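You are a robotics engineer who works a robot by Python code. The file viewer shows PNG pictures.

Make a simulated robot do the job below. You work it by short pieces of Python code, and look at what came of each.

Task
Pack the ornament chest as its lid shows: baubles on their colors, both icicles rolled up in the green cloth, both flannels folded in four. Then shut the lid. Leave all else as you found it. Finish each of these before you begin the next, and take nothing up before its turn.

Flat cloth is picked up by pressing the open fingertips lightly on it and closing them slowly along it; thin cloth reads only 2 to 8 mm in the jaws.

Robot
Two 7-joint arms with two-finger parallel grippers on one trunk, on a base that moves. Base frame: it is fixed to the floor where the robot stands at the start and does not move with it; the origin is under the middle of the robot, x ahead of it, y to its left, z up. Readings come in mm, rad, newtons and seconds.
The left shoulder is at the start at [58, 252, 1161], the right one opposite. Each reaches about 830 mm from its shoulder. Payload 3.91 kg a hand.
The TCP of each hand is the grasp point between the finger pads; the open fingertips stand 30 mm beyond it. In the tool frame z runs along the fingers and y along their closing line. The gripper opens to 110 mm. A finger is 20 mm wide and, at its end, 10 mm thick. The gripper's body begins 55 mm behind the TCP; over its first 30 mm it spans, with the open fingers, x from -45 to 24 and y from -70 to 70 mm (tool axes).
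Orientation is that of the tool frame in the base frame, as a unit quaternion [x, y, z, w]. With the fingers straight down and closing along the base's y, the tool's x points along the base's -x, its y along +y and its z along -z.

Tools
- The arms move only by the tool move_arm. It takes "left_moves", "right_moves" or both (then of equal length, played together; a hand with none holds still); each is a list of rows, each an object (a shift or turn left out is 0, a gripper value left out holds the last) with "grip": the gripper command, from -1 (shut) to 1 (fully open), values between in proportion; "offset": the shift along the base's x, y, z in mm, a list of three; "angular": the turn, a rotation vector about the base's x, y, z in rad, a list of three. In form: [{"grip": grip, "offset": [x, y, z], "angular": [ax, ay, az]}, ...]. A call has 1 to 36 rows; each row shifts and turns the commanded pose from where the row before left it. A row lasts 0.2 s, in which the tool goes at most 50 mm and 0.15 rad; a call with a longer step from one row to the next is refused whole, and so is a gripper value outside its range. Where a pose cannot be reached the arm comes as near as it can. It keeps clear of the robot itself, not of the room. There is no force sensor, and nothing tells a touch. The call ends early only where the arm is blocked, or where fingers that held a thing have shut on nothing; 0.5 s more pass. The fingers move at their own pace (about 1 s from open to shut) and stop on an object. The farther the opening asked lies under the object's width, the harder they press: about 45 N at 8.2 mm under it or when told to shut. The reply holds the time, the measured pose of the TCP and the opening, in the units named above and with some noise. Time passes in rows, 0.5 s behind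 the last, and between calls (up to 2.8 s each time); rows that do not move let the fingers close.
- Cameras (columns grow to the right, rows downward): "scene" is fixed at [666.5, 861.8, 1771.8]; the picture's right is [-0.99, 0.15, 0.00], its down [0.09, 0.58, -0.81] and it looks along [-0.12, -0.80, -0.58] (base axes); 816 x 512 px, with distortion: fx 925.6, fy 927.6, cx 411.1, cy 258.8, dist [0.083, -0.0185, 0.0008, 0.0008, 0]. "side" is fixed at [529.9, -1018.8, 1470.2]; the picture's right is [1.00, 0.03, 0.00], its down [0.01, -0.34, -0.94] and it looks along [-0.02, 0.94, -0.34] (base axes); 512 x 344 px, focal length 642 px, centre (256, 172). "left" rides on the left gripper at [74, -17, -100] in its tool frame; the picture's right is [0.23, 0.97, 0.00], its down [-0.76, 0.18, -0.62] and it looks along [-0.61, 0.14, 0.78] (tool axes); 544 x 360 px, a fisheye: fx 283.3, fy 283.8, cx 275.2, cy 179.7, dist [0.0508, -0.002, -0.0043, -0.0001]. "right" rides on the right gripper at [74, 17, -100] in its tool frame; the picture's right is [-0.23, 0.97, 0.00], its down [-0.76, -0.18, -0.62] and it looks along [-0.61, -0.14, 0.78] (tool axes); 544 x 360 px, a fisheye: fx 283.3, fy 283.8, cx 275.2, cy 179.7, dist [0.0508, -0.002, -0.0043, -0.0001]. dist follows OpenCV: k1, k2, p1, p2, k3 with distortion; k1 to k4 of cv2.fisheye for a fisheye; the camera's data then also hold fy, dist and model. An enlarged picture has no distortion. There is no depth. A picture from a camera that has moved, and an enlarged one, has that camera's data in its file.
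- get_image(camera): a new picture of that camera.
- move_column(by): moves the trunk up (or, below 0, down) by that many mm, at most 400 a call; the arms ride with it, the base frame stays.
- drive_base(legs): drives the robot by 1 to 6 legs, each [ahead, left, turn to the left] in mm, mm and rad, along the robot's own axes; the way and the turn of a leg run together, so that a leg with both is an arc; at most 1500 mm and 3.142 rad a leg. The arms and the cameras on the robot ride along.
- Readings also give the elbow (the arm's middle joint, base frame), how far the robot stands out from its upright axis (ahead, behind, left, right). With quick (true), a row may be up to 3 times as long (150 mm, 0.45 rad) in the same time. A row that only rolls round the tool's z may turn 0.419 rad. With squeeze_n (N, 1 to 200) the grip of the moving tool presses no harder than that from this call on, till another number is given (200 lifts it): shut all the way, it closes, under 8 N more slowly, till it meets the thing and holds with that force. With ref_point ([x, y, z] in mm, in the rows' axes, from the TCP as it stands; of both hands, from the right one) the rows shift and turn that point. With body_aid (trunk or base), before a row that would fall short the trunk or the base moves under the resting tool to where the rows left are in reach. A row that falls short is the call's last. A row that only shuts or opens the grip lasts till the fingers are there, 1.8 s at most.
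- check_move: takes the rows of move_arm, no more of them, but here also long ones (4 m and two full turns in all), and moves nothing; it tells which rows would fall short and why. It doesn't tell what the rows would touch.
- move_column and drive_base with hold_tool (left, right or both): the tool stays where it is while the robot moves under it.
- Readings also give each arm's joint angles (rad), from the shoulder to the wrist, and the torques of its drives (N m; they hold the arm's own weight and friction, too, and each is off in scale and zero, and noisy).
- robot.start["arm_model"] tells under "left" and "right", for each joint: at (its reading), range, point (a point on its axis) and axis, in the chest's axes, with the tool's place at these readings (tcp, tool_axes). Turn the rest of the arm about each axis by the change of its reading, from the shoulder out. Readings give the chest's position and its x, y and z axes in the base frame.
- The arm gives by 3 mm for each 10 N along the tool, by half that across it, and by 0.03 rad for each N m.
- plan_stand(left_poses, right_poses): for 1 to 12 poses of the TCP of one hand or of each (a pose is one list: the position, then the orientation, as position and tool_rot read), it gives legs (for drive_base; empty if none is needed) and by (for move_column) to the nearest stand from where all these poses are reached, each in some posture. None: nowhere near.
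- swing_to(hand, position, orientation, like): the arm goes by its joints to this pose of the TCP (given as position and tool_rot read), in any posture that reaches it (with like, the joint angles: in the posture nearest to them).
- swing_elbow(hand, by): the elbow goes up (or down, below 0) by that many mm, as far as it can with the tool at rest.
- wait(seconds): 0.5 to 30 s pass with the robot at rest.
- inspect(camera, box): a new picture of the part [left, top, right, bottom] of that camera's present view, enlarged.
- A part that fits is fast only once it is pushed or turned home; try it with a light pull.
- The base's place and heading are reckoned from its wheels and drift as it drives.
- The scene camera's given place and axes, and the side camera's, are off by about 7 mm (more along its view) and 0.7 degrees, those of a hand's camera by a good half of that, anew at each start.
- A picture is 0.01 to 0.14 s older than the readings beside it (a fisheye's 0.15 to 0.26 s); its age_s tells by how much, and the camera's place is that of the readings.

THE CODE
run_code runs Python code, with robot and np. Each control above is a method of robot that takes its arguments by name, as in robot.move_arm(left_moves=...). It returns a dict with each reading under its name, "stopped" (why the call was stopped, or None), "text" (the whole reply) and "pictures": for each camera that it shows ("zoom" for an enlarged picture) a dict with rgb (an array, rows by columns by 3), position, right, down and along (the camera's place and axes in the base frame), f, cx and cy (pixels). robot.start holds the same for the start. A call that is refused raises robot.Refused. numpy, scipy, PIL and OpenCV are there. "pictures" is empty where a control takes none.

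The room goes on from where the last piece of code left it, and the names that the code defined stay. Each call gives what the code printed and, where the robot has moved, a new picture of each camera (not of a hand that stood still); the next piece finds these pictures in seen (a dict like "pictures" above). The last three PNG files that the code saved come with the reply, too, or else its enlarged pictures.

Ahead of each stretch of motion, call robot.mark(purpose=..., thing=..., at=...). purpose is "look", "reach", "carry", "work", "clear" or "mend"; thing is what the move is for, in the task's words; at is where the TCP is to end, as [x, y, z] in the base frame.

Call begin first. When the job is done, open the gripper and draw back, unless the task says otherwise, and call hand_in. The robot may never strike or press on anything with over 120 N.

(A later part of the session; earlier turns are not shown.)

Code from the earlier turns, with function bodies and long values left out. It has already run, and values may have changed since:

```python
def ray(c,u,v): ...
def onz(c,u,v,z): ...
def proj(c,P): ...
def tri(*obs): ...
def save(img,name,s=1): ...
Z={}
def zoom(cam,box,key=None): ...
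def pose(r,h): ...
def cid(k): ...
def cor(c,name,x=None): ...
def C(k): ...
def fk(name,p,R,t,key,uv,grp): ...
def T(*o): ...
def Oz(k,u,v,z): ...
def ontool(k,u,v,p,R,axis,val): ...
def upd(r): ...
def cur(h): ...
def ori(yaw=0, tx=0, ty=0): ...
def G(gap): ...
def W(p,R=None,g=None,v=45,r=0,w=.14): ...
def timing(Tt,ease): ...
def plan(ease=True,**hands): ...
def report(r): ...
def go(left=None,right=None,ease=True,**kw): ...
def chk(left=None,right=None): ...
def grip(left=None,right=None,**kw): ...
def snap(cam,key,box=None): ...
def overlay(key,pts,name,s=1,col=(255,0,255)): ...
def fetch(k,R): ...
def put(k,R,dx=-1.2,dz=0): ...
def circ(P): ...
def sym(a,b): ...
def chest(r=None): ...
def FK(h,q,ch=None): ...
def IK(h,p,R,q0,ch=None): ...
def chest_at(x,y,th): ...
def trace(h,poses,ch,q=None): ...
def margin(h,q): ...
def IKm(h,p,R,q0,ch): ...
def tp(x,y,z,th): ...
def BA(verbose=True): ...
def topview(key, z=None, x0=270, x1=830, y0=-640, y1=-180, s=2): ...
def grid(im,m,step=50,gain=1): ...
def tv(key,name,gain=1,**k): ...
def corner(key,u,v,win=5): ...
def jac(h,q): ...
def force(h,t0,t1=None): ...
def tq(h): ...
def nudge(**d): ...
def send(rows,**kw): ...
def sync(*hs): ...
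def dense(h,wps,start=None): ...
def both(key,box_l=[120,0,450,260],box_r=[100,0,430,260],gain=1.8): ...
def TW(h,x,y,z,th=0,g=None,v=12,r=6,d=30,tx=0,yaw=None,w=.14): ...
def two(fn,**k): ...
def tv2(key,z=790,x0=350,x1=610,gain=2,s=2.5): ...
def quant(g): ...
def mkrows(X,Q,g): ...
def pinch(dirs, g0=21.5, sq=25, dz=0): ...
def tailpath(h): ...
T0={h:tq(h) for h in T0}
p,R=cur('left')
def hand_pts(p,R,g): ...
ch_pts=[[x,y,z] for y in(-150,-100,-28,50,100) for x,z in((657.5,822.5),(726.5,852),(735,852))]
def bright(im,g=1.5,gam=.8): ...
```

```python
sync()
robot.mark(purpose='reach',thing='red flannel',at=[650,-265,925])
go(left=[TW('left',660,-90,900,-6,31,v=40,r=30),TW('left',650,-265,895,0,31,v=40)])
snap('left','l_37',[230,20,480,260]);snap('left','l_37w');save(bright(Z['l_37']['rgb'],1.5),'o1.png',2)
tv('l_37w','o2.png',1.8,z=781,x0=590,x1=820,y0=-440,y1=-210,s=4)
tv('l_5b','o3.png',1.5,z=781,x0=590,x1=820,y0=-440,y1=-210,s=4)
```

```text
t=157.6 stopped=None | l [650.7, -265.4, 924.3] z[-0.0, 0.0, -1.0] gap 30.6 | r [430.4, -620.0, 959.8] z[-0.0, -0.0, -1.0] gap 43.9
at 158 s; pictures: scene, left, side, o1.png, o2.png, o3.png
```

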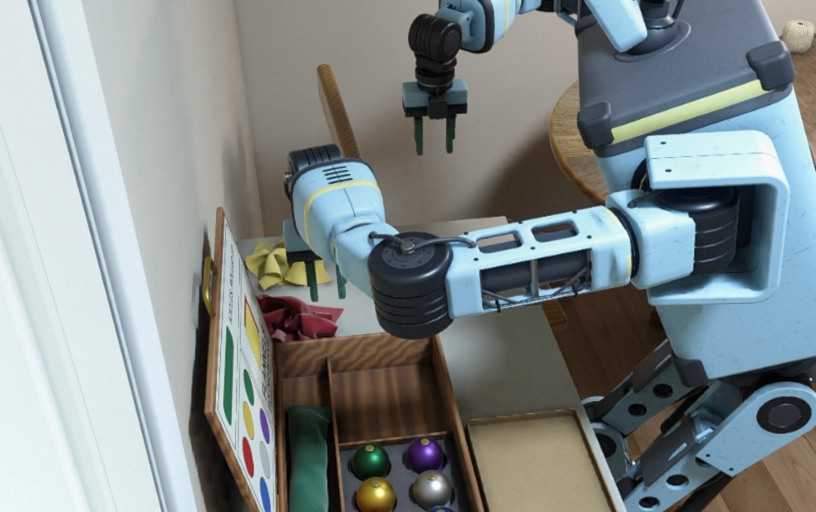

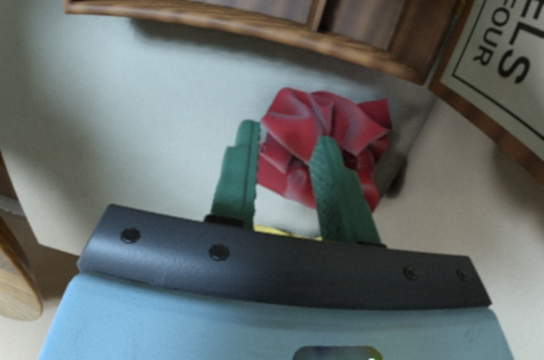

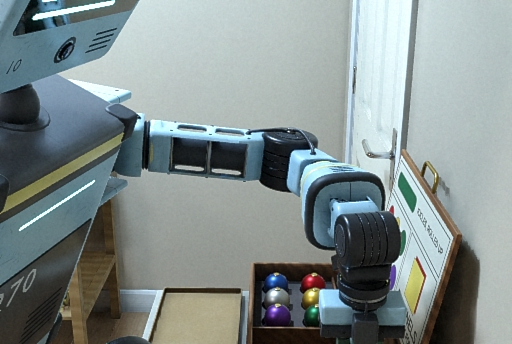

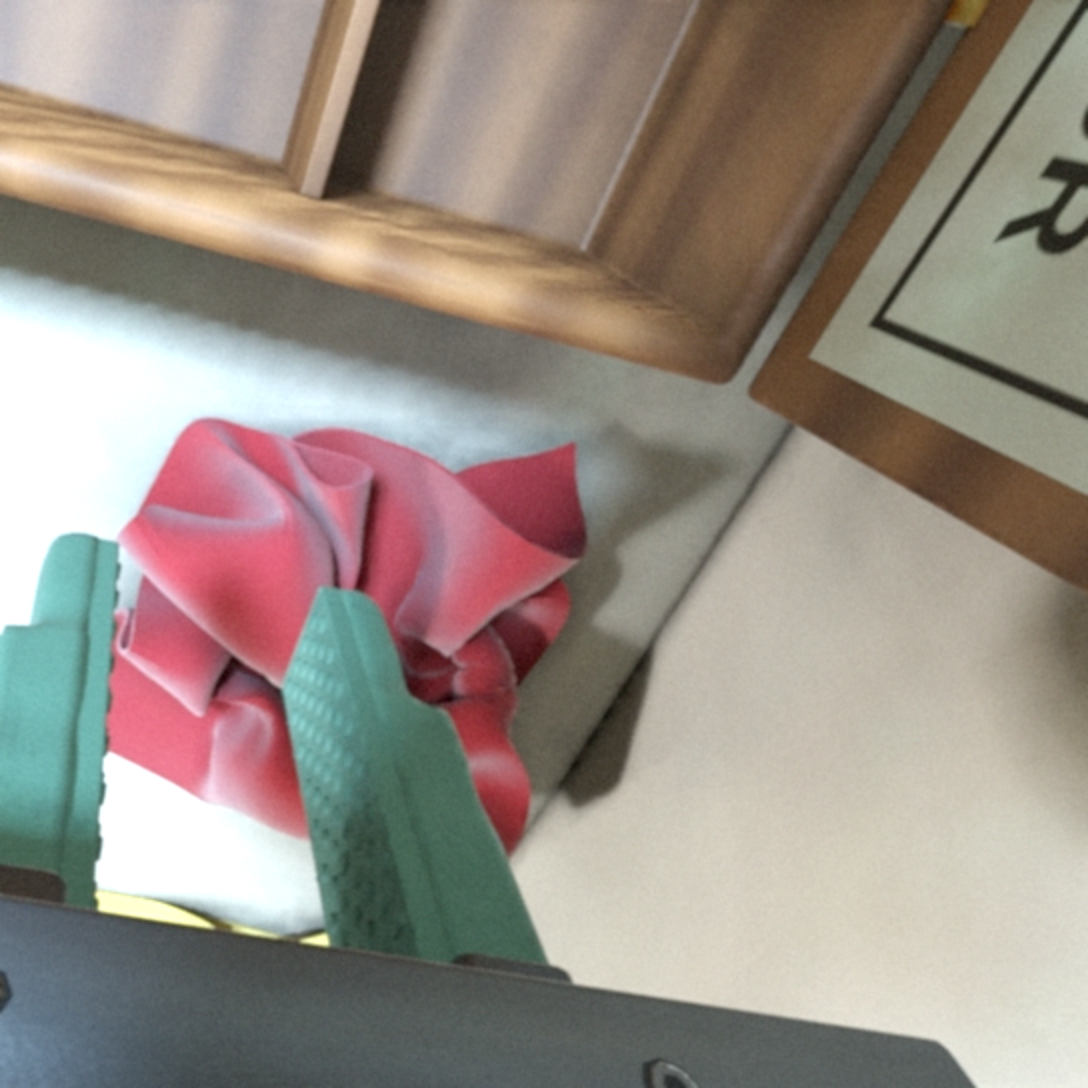

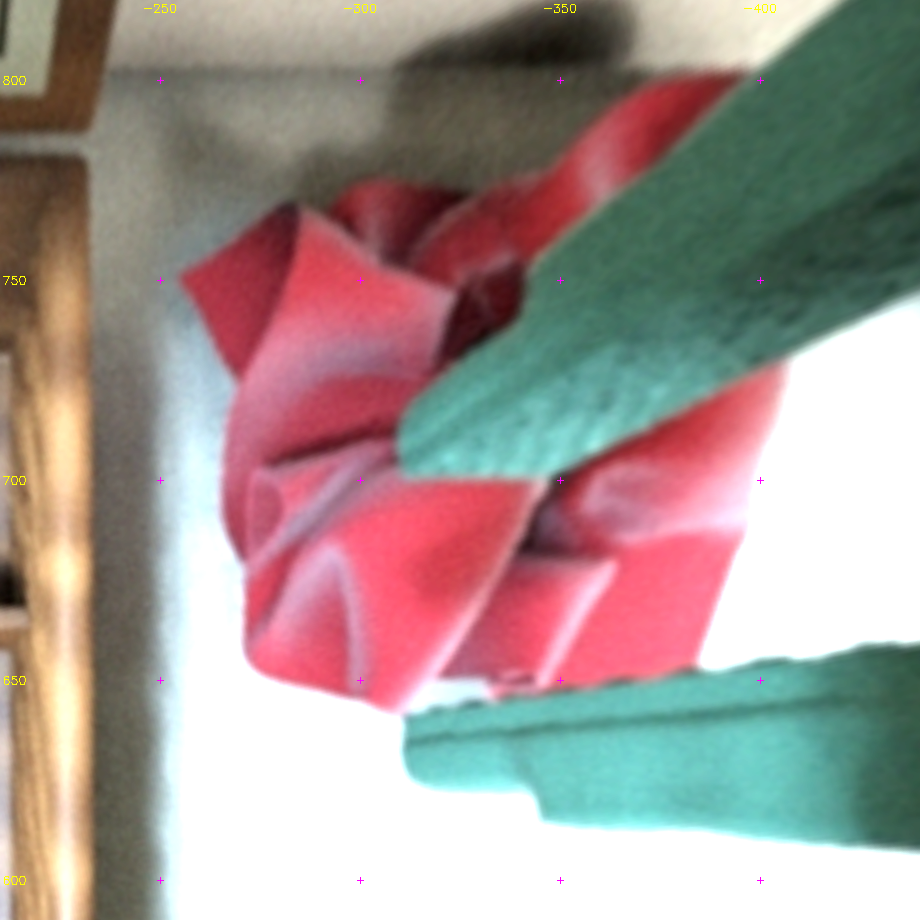

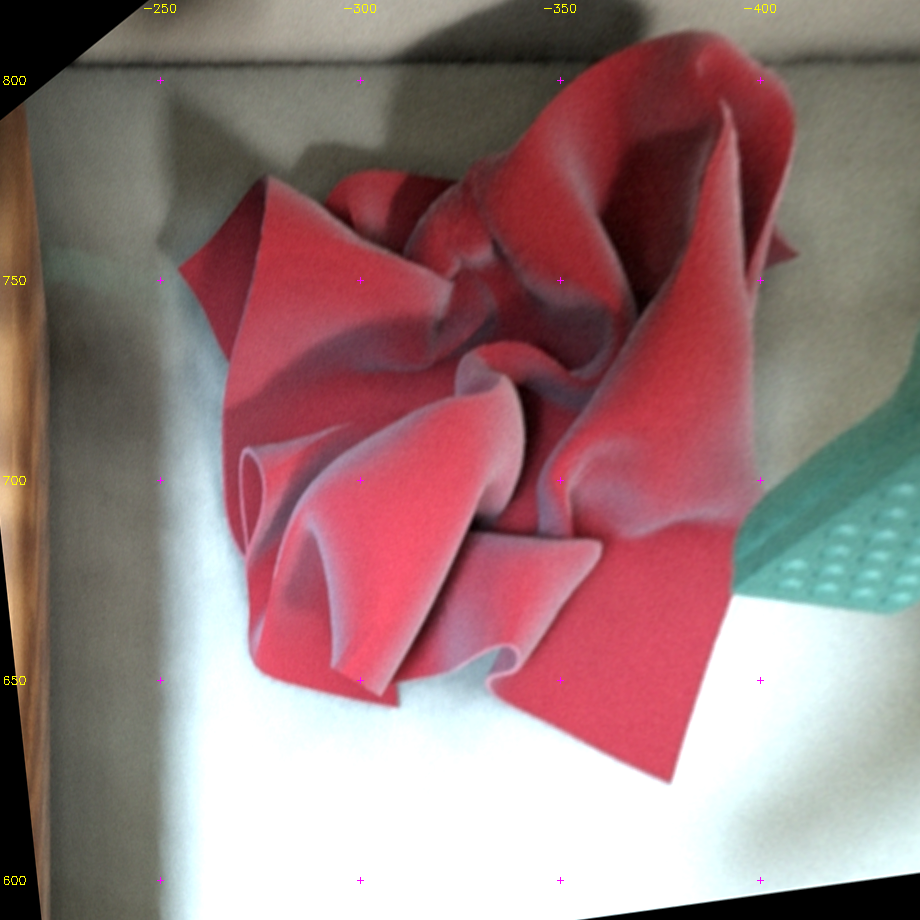

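```python
robot.mark(purpose='reach',thing='corner of the red flannel',at=[648,-374,811])
L=[TW('left',600,-215,915,0,31,v=40,r=20),TW('left',570,-195,922,0,31,v=40,r=10),TW('left',565,-192,923,0,31,v=40)]
Rr=[TW('right',540,-490,900,0,30,v=42,r=40,yaw=76),TW('right',648.6,-373.7,850,0,30,v=42,r=25,yaw=62),TW('right',648.6,-373.7,795,0,30,v=22,yaw=62)]
rows=plan(left=L,right=Rr);t=robot.check_move(**rows)['text'];print(t)
assert 'every row' in t
send(rows);T0={h:tq(h) for h in T0}
snap('right','r_38');p,R=cur('right')
def foot(p,R,g,z):
    t=p+R.apply([0,0,30]);u=R.apply([0,1,0]);w=R.apply([1,0,0]);d=R.apply([0,0,1]);t=t+d*(z-t[2])/d[2]
    return [t+u*s*y+w*x for s in(-1,1) for y in(g/2,g/2+10) for x in(-10,0,10)]
overlay('r_38',foot(p,R,30,781),'o1.png',2)
```

```text
every row is in reach
t=160.5 stopped=None | l [565.3, -191.7, 952.5] z[-0.0, -0.0, -1.0] gap 30.6 | r [648.9, -373.6, 825.2] z[0.01, -0.0, -1.0] gap 28.8
at 160 s; pictures: scene, right, left, side, o1.png
```

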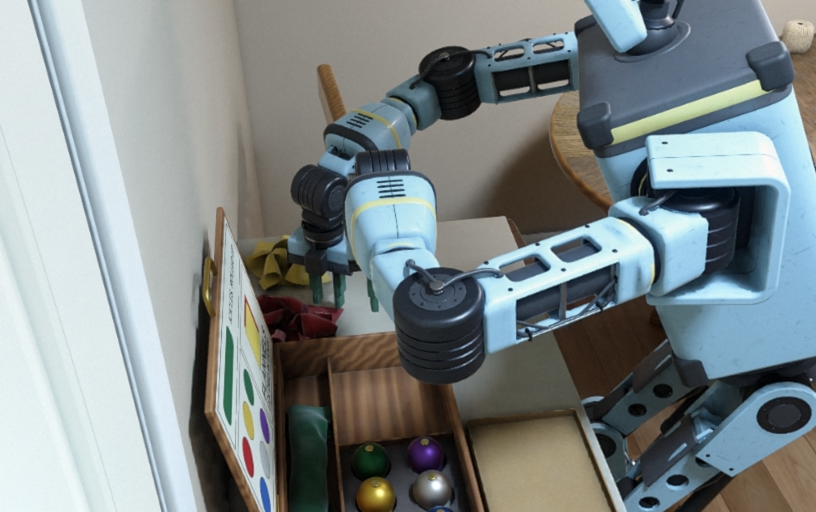

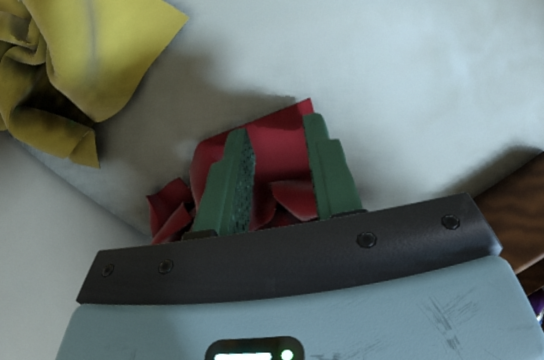

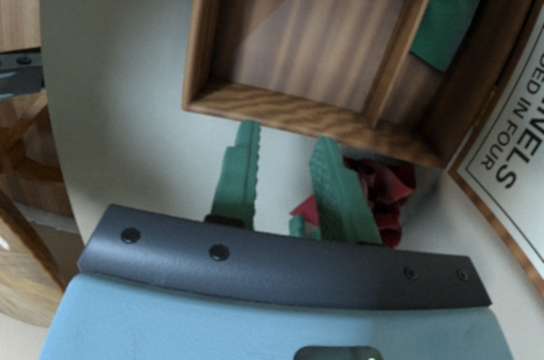

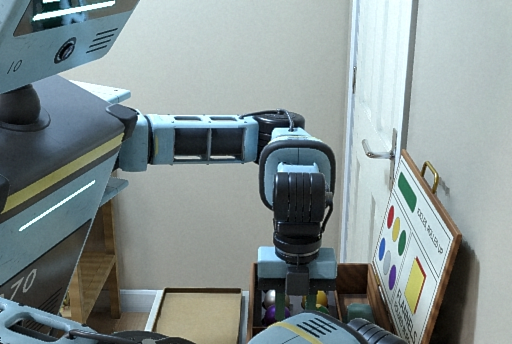

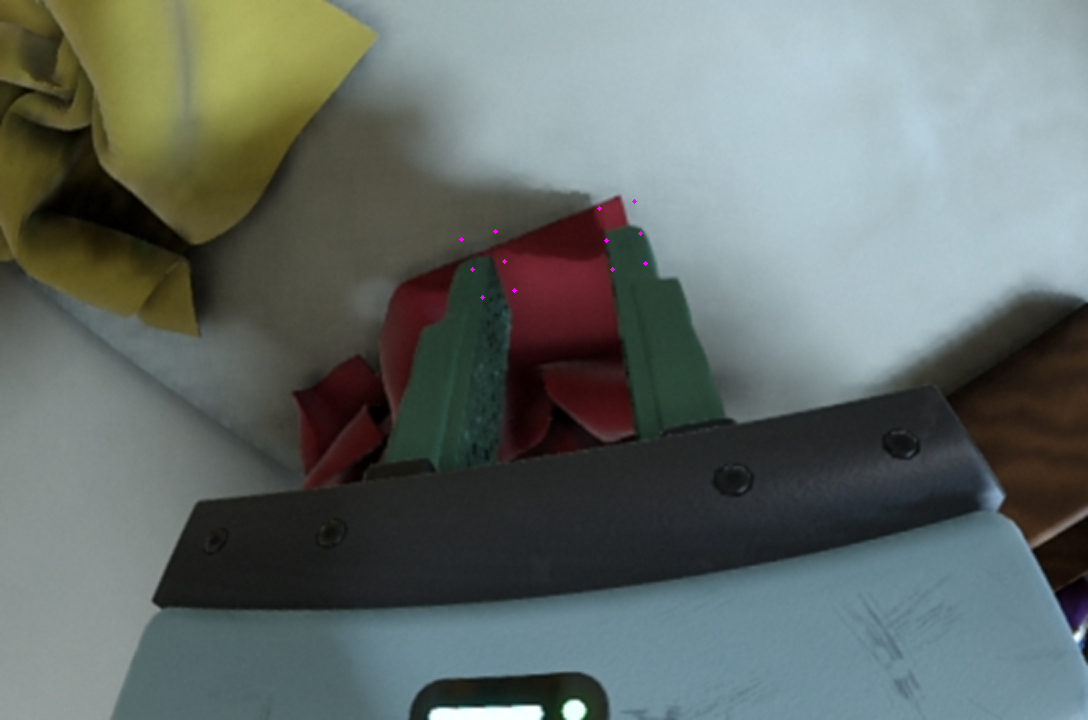

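```python
robot.mark(purpose='work',thing='pinch the corner of the red flannel',at=[662,-377,811])
go(right=[TW('right',650.8,-370,784,0,30,v=10,r=0,yaw=62),TW('right',650.8,-370,776.5,0,30,v=4,yaw=62)],ease=False)
print(force('right',T0['right']))
pinch({'right':[.88,-.47,0]},g0=29,sq=30,dz=.5)
snap('right','r_39',[150,30,400,250]);save(bright(Z['r_39']['rgb'],1.4),'o1.png',1.3)
```

```text
t=161.6 stopped=None | l [564.5, -191.6, 952.8] z[-0.0, -0.0, -1.0] gap 30.6 | r [651.0, -369.6, 810.3] z[0.01, -0.0, -1.0] gap 28.8
[-1.5 -1.1 10. ]
t=163.4 stopped=None | l [564.8, -191.6, 952.7] z[-0.0, -0.0, -1.0] gap 30.6 | r [662.6, -375.7, 810.3] z[0.0, 0.0, -1.0] gap 2.5
at 163 s; pictures: scene, right, side, o1.png
```

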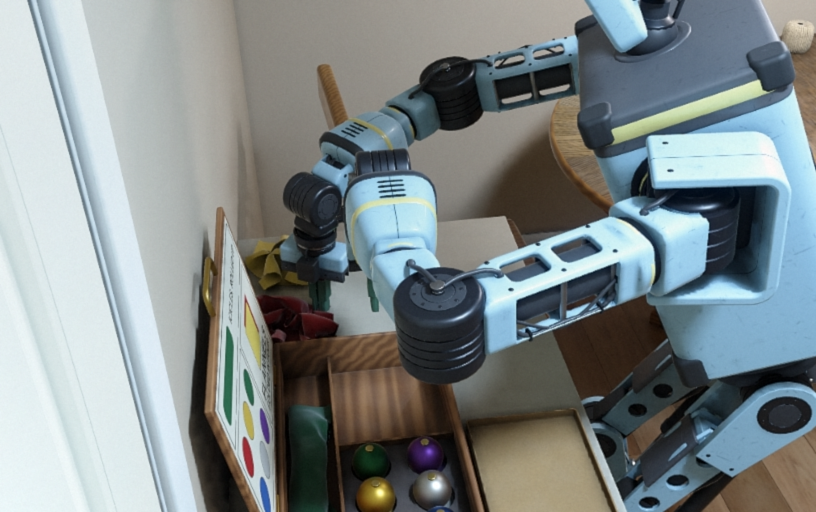

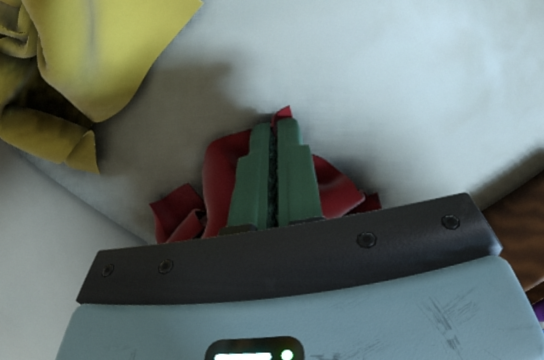

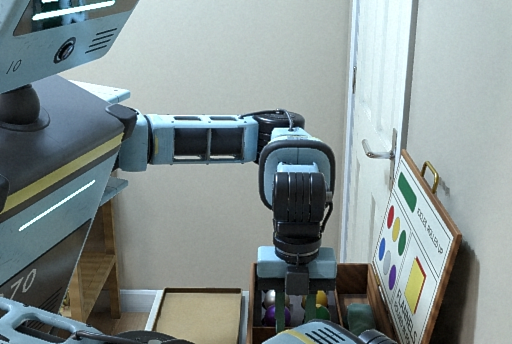

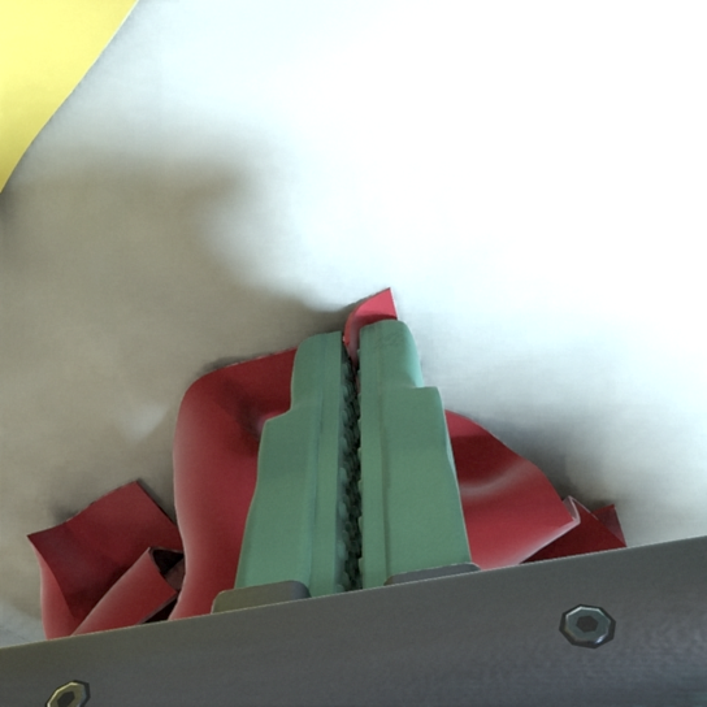

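```python
robot.mark(purpose='work',thing='draw the red flannel out of its heap',at=[450,-500,860])
go(right=[TW('right',655,-378,805,0,0,v=15,r=15,yaw=62),TW('right',540,-430,835,0,0,v=30,r=40,yaw=72),TW('right',440,-510,835,0,0,v=30,yaw=80)])
snap('left','l_40');snap('right','r_40');snap('scene','sc_40',[240,220,480,350])
tv('l_40','o2.png',1.6,z=781,x0=380,x1=820,y0=-600,y1=-210,s=2.3)
save(bright(Z['sc_40']['rgb'],1.3),'o1.png',1.2)
```

```text
t=166.2 stopped=None | l [565.0, -191.7, 952.6] z[-0.0, -0.0, -1.0] gap 30.6 | r [439.9, -510.2, 865.8] z[0.0, 0.0, -1.0] gap 2.2
at 167 s; pictures: scene, right, side, o2.png, o1.png
```

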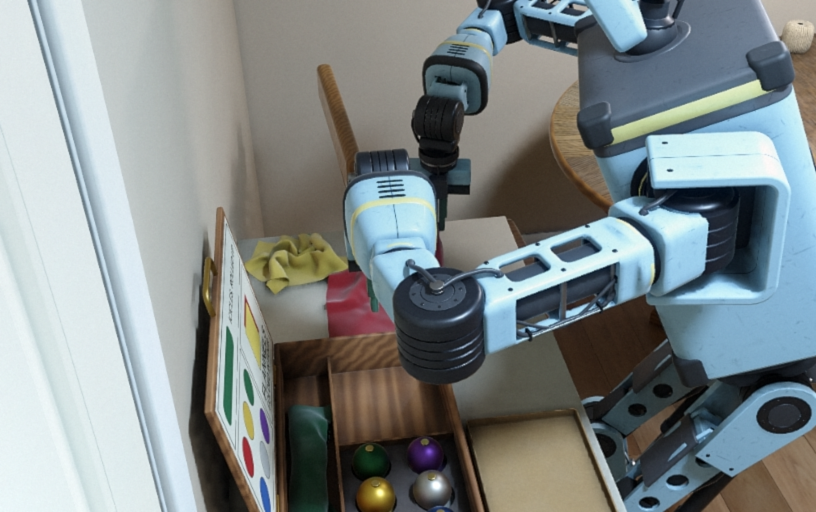

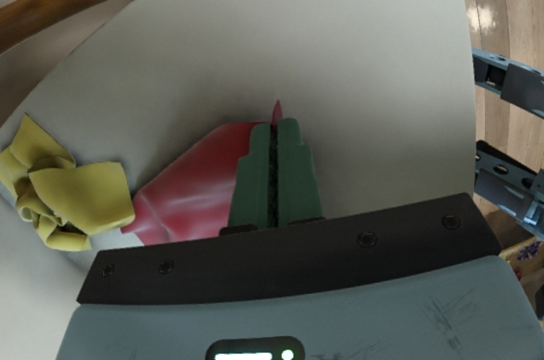

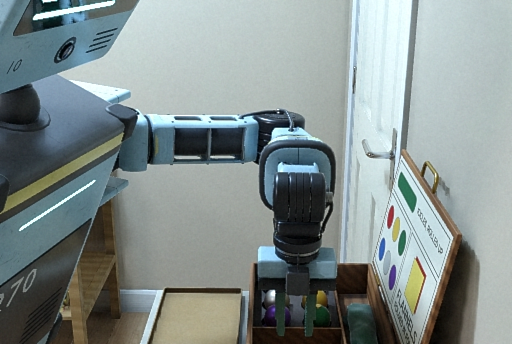

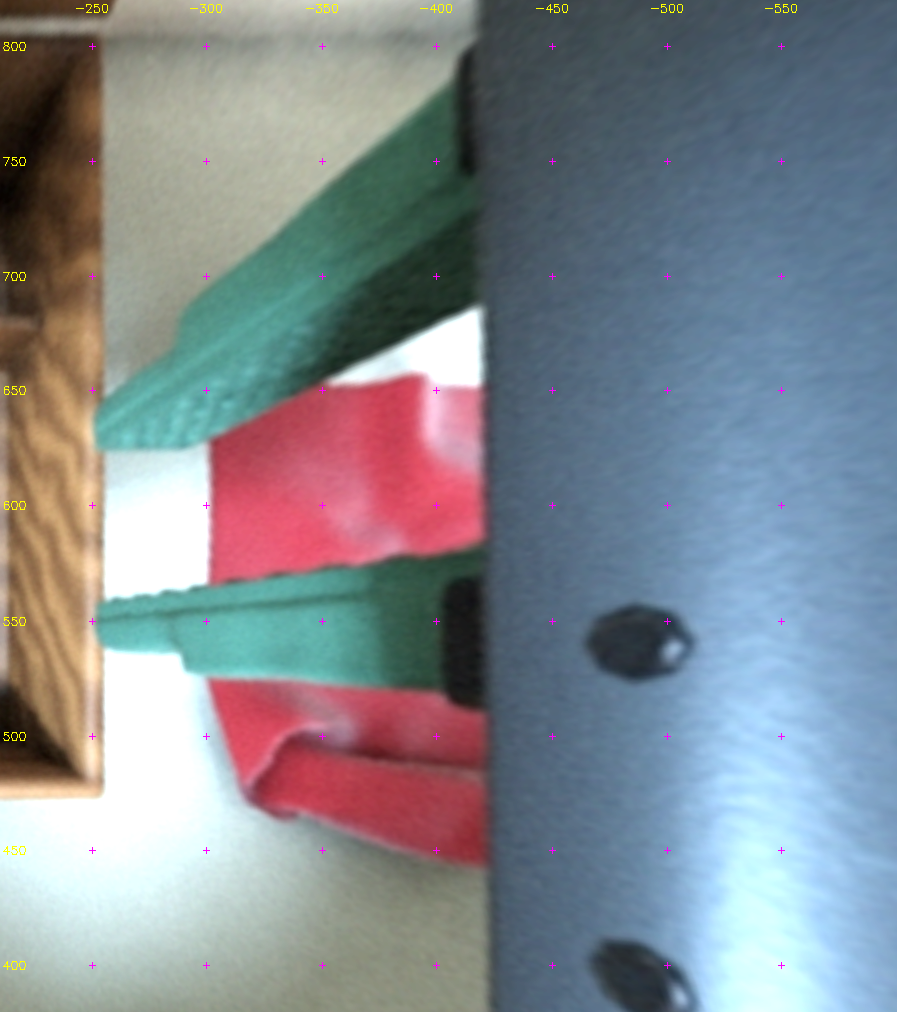

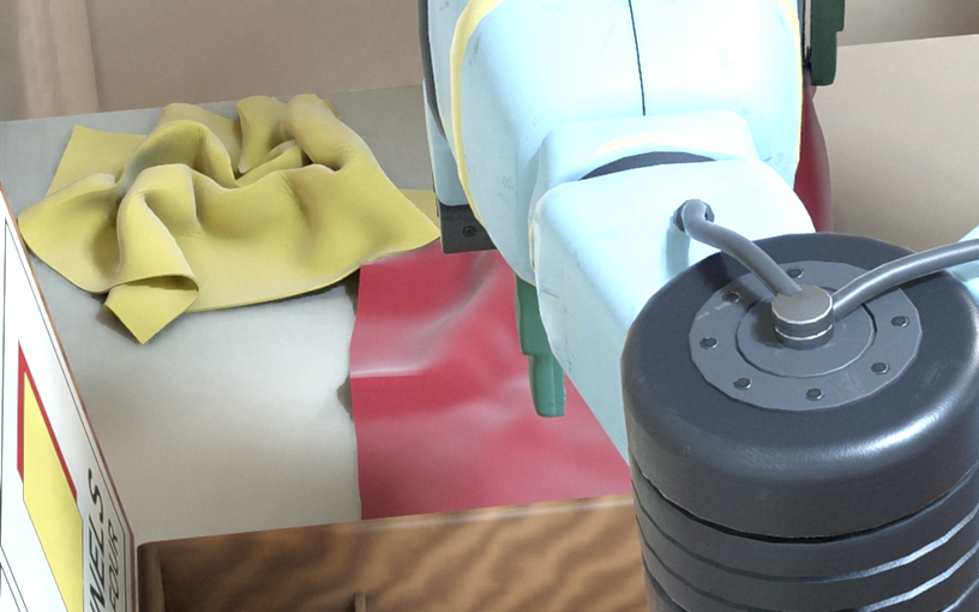

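```python
robot.mark(purpose='reach',thing='second corner of the red flannel',at=[480,-325,811])
go(left=[TW('left',520,-250,915,0,31,v=40,r=25),TW('left',470,-305,860,0,40,v=35)])
snap('left','l_41');snap('left','l_41z',[180,60,480,260]);snap('scene','sc_41',[300,240,480,350])
tv('l_41','o2.png',1.6,z=781,x0=400,x1=700,y0=-500,y1=-250,s=3.4)
save(bright(Z['sc_41']['rgb'],1.3),'o1.png',1.2);save(bright(Z['l_41z']['rgb'],1.5),'o3.png',1.8)
```

```text
t=168.2 stopped=None | l [469.8, -305.4, 889.4] z[-0.01, -0.0, -1.0] gap 39.6 | r [440.2, -509.9, 865.6] z[0.0, 0.0, -1.0] gap 2.2
at 168 s; pictures: scene, left, side, o2.png, o1.png, o3.png
```

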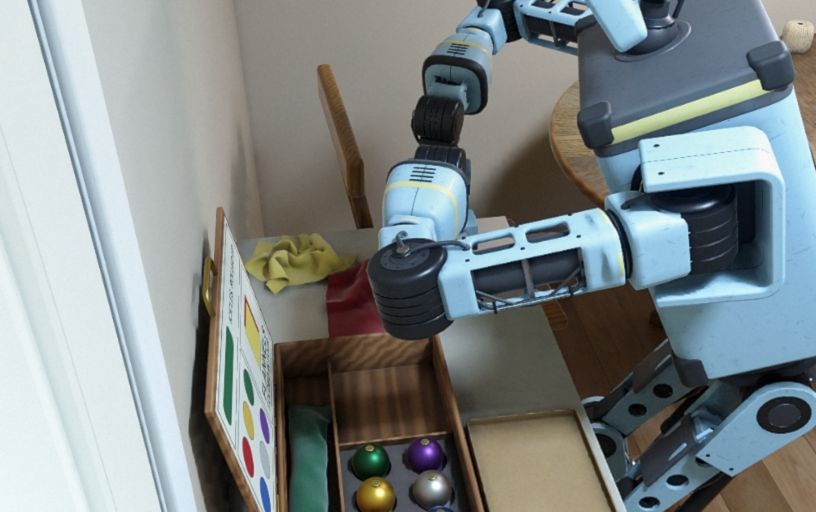

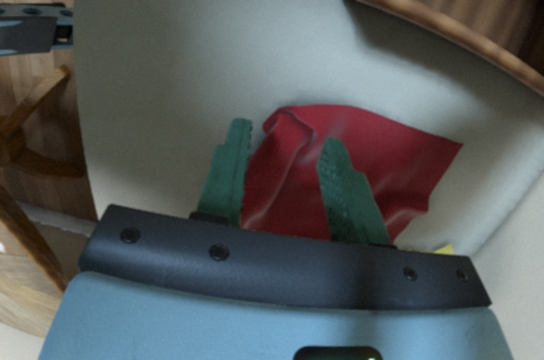

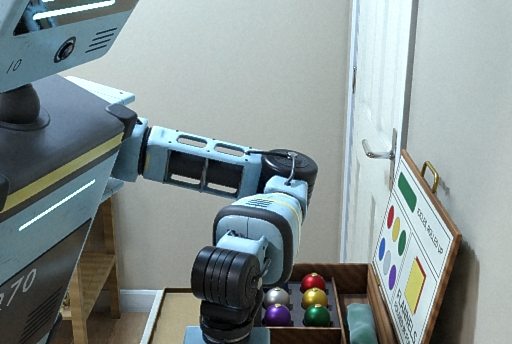

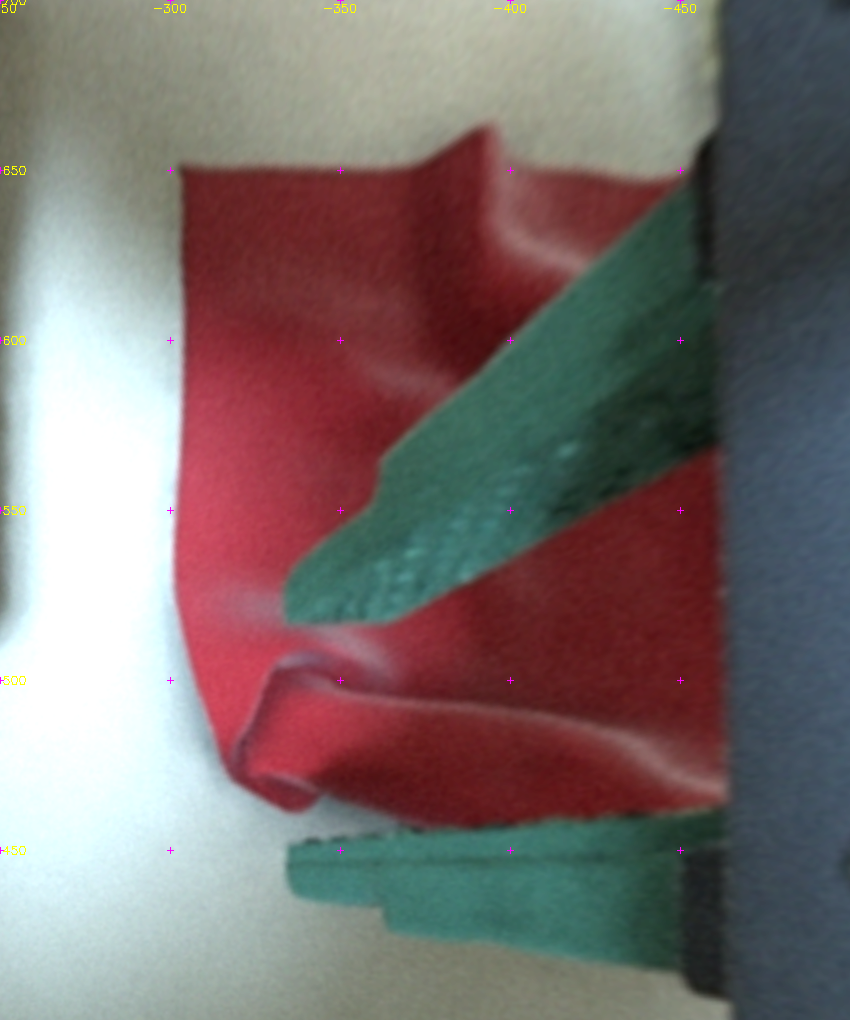

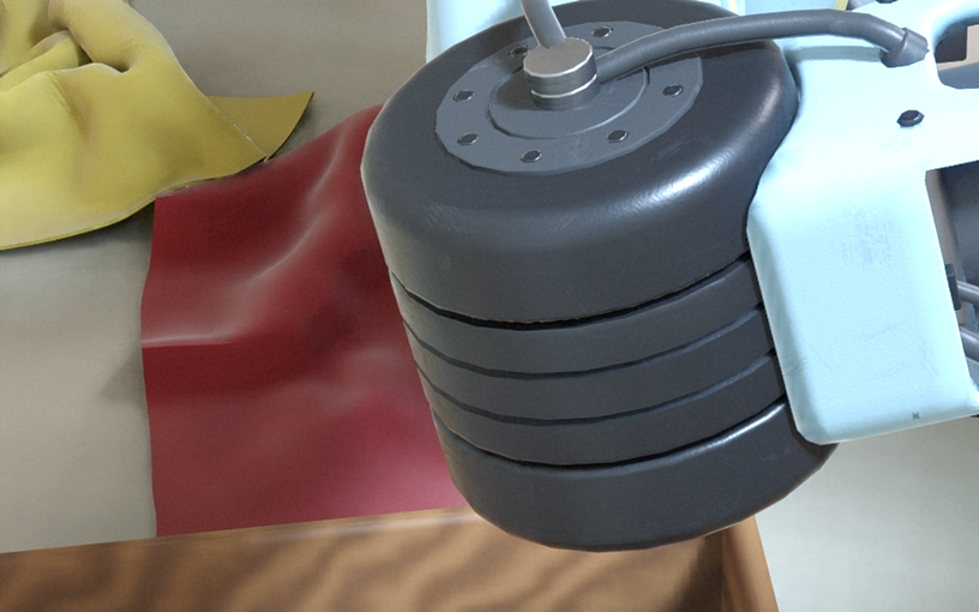

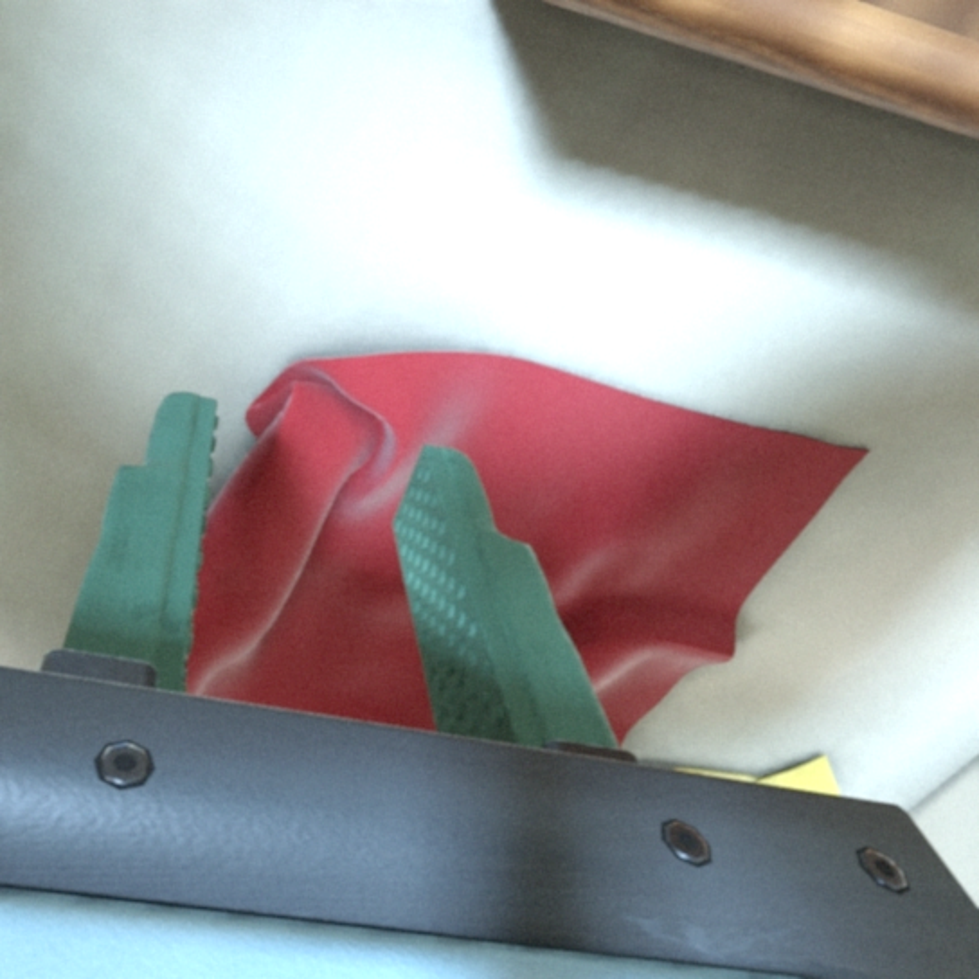

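```python
robot.mark(purpose='work',thing='lift the red flannel to free its second corner',at=[440,-495,1000])
go(right=[TW('right',440,-495,975,0,0,v=28,yaw=85)])
snap('left','l_42');snap('left','l_42z',[160,40,460,260]);snap('right','r_42');snap('scene','sc_42',[300,180,500,350])
save(bright(Z['sc_42']['rgb'],1.3),'o1.png',1.2);save(bright(Z['l_42z']['rgb'],1.5),'o3.png',1.6);save(bright(Z['r_42']['rgb'],1.5),'o2.png',2)
```

```text
t=170.0 stopped=None | l [470.0, -304.9, 889.5] z[-0.01, -0.0, -1.0] gap 39.6 | r [439.9, -494.7, 1006.0] z[0.0, -0.0, -1.0] gap 2.2
at 170 s; pictures: scene, right, side, o1.png, o3.png, o2.png
```

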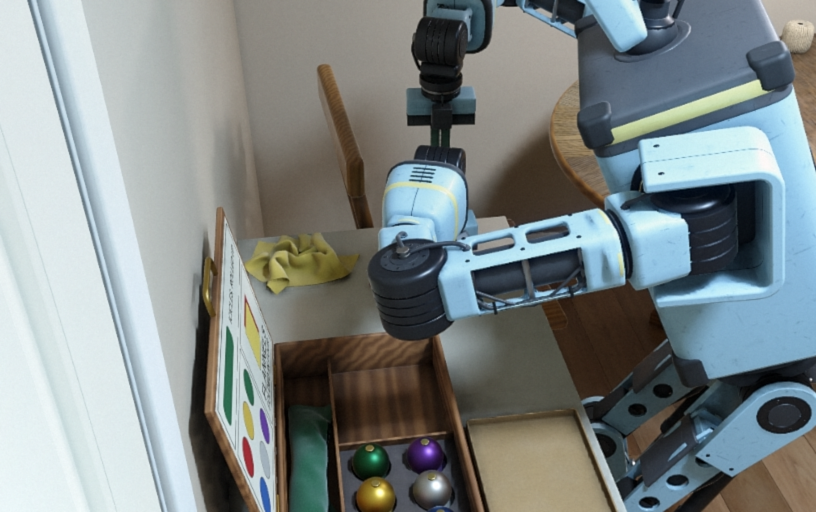

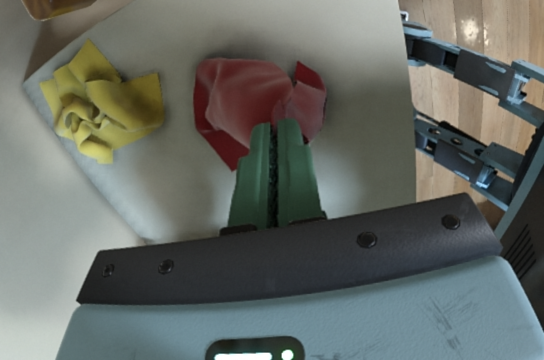

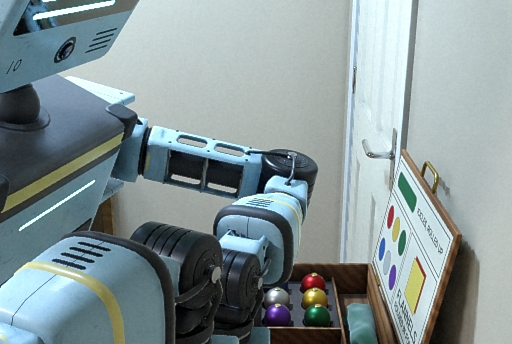

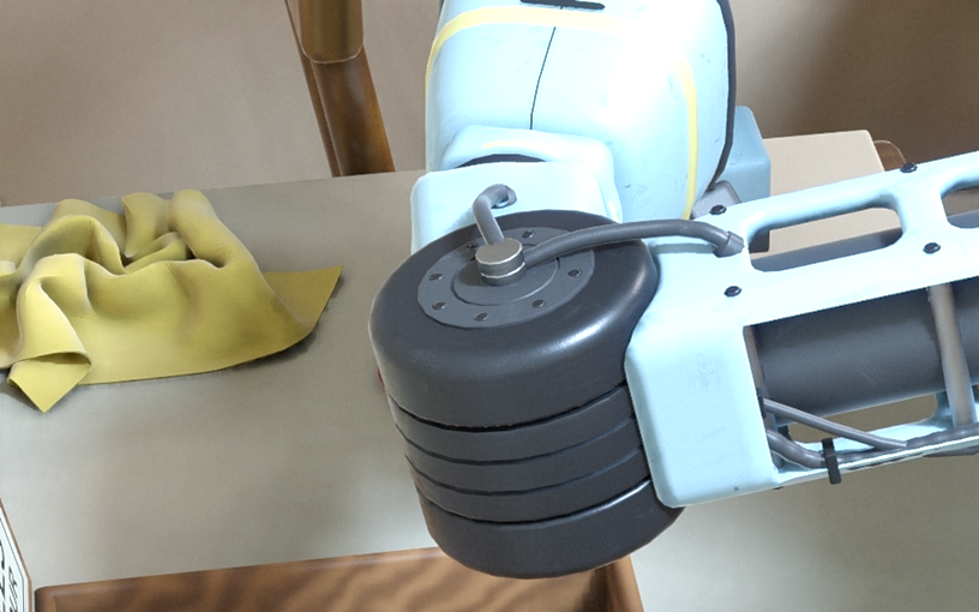

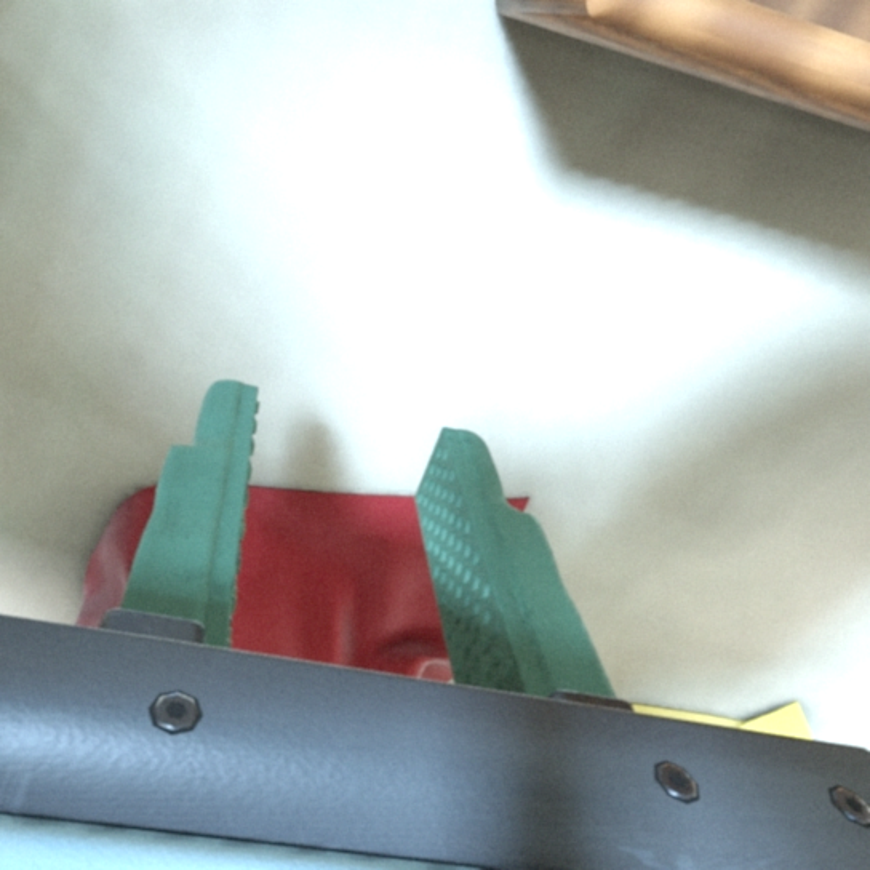

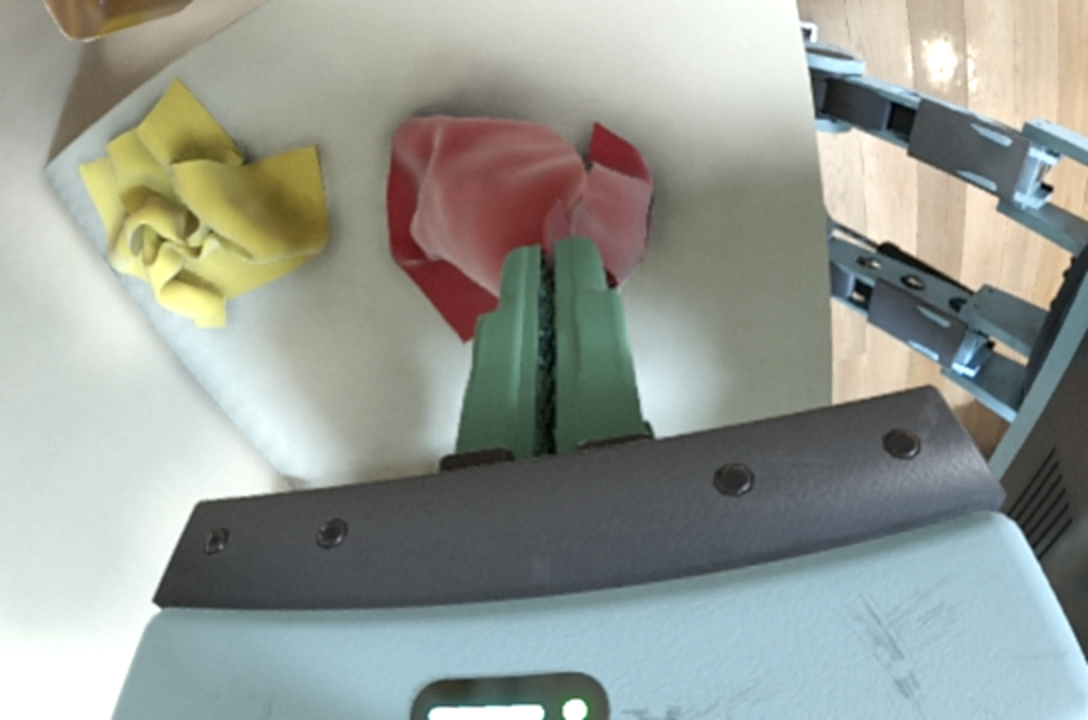

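```python
robot.mark(purpose='reach',thing='hanging corner of the red flannel',at=[425,-430,865])
L=[TW('left',425,-355,868,0,50,v=30,tx=-50)]
Rr=[TW('right',440,-500,1072,0,0,v=25,yaw=85)]
rows=plan(left=L,right=Rr);t=robot.check_move(**rows)['text'];print(t)
assert 'every row' in t
send(rows)
snap('left','l_43');snap('right','r_43');snap('scene','sc_43',[350,120,520,330]);snap('side','sd_43')
save(bright(Z['sc_43']['rgb'],1.3),'o1.png',1.2);save(bright(Z['l_43']['rgb'],1.5),'o3.png',2);save(bright(Z['r_43']['rgb'],1.5),'o2.png',2)
```

```text
every row is in reach
t=172.5 stopped=None | l [425.3, -332.8, 887.0] z[-0.0, -0.77, -0.64] gap 49.7 | r [439.6, -500.0, 1102.6] z[0.0, -0.0, -1.0] gap 2.2
at 173 s; pictures: scene, right, left, side, o1.png, o3.png, o2.png
```

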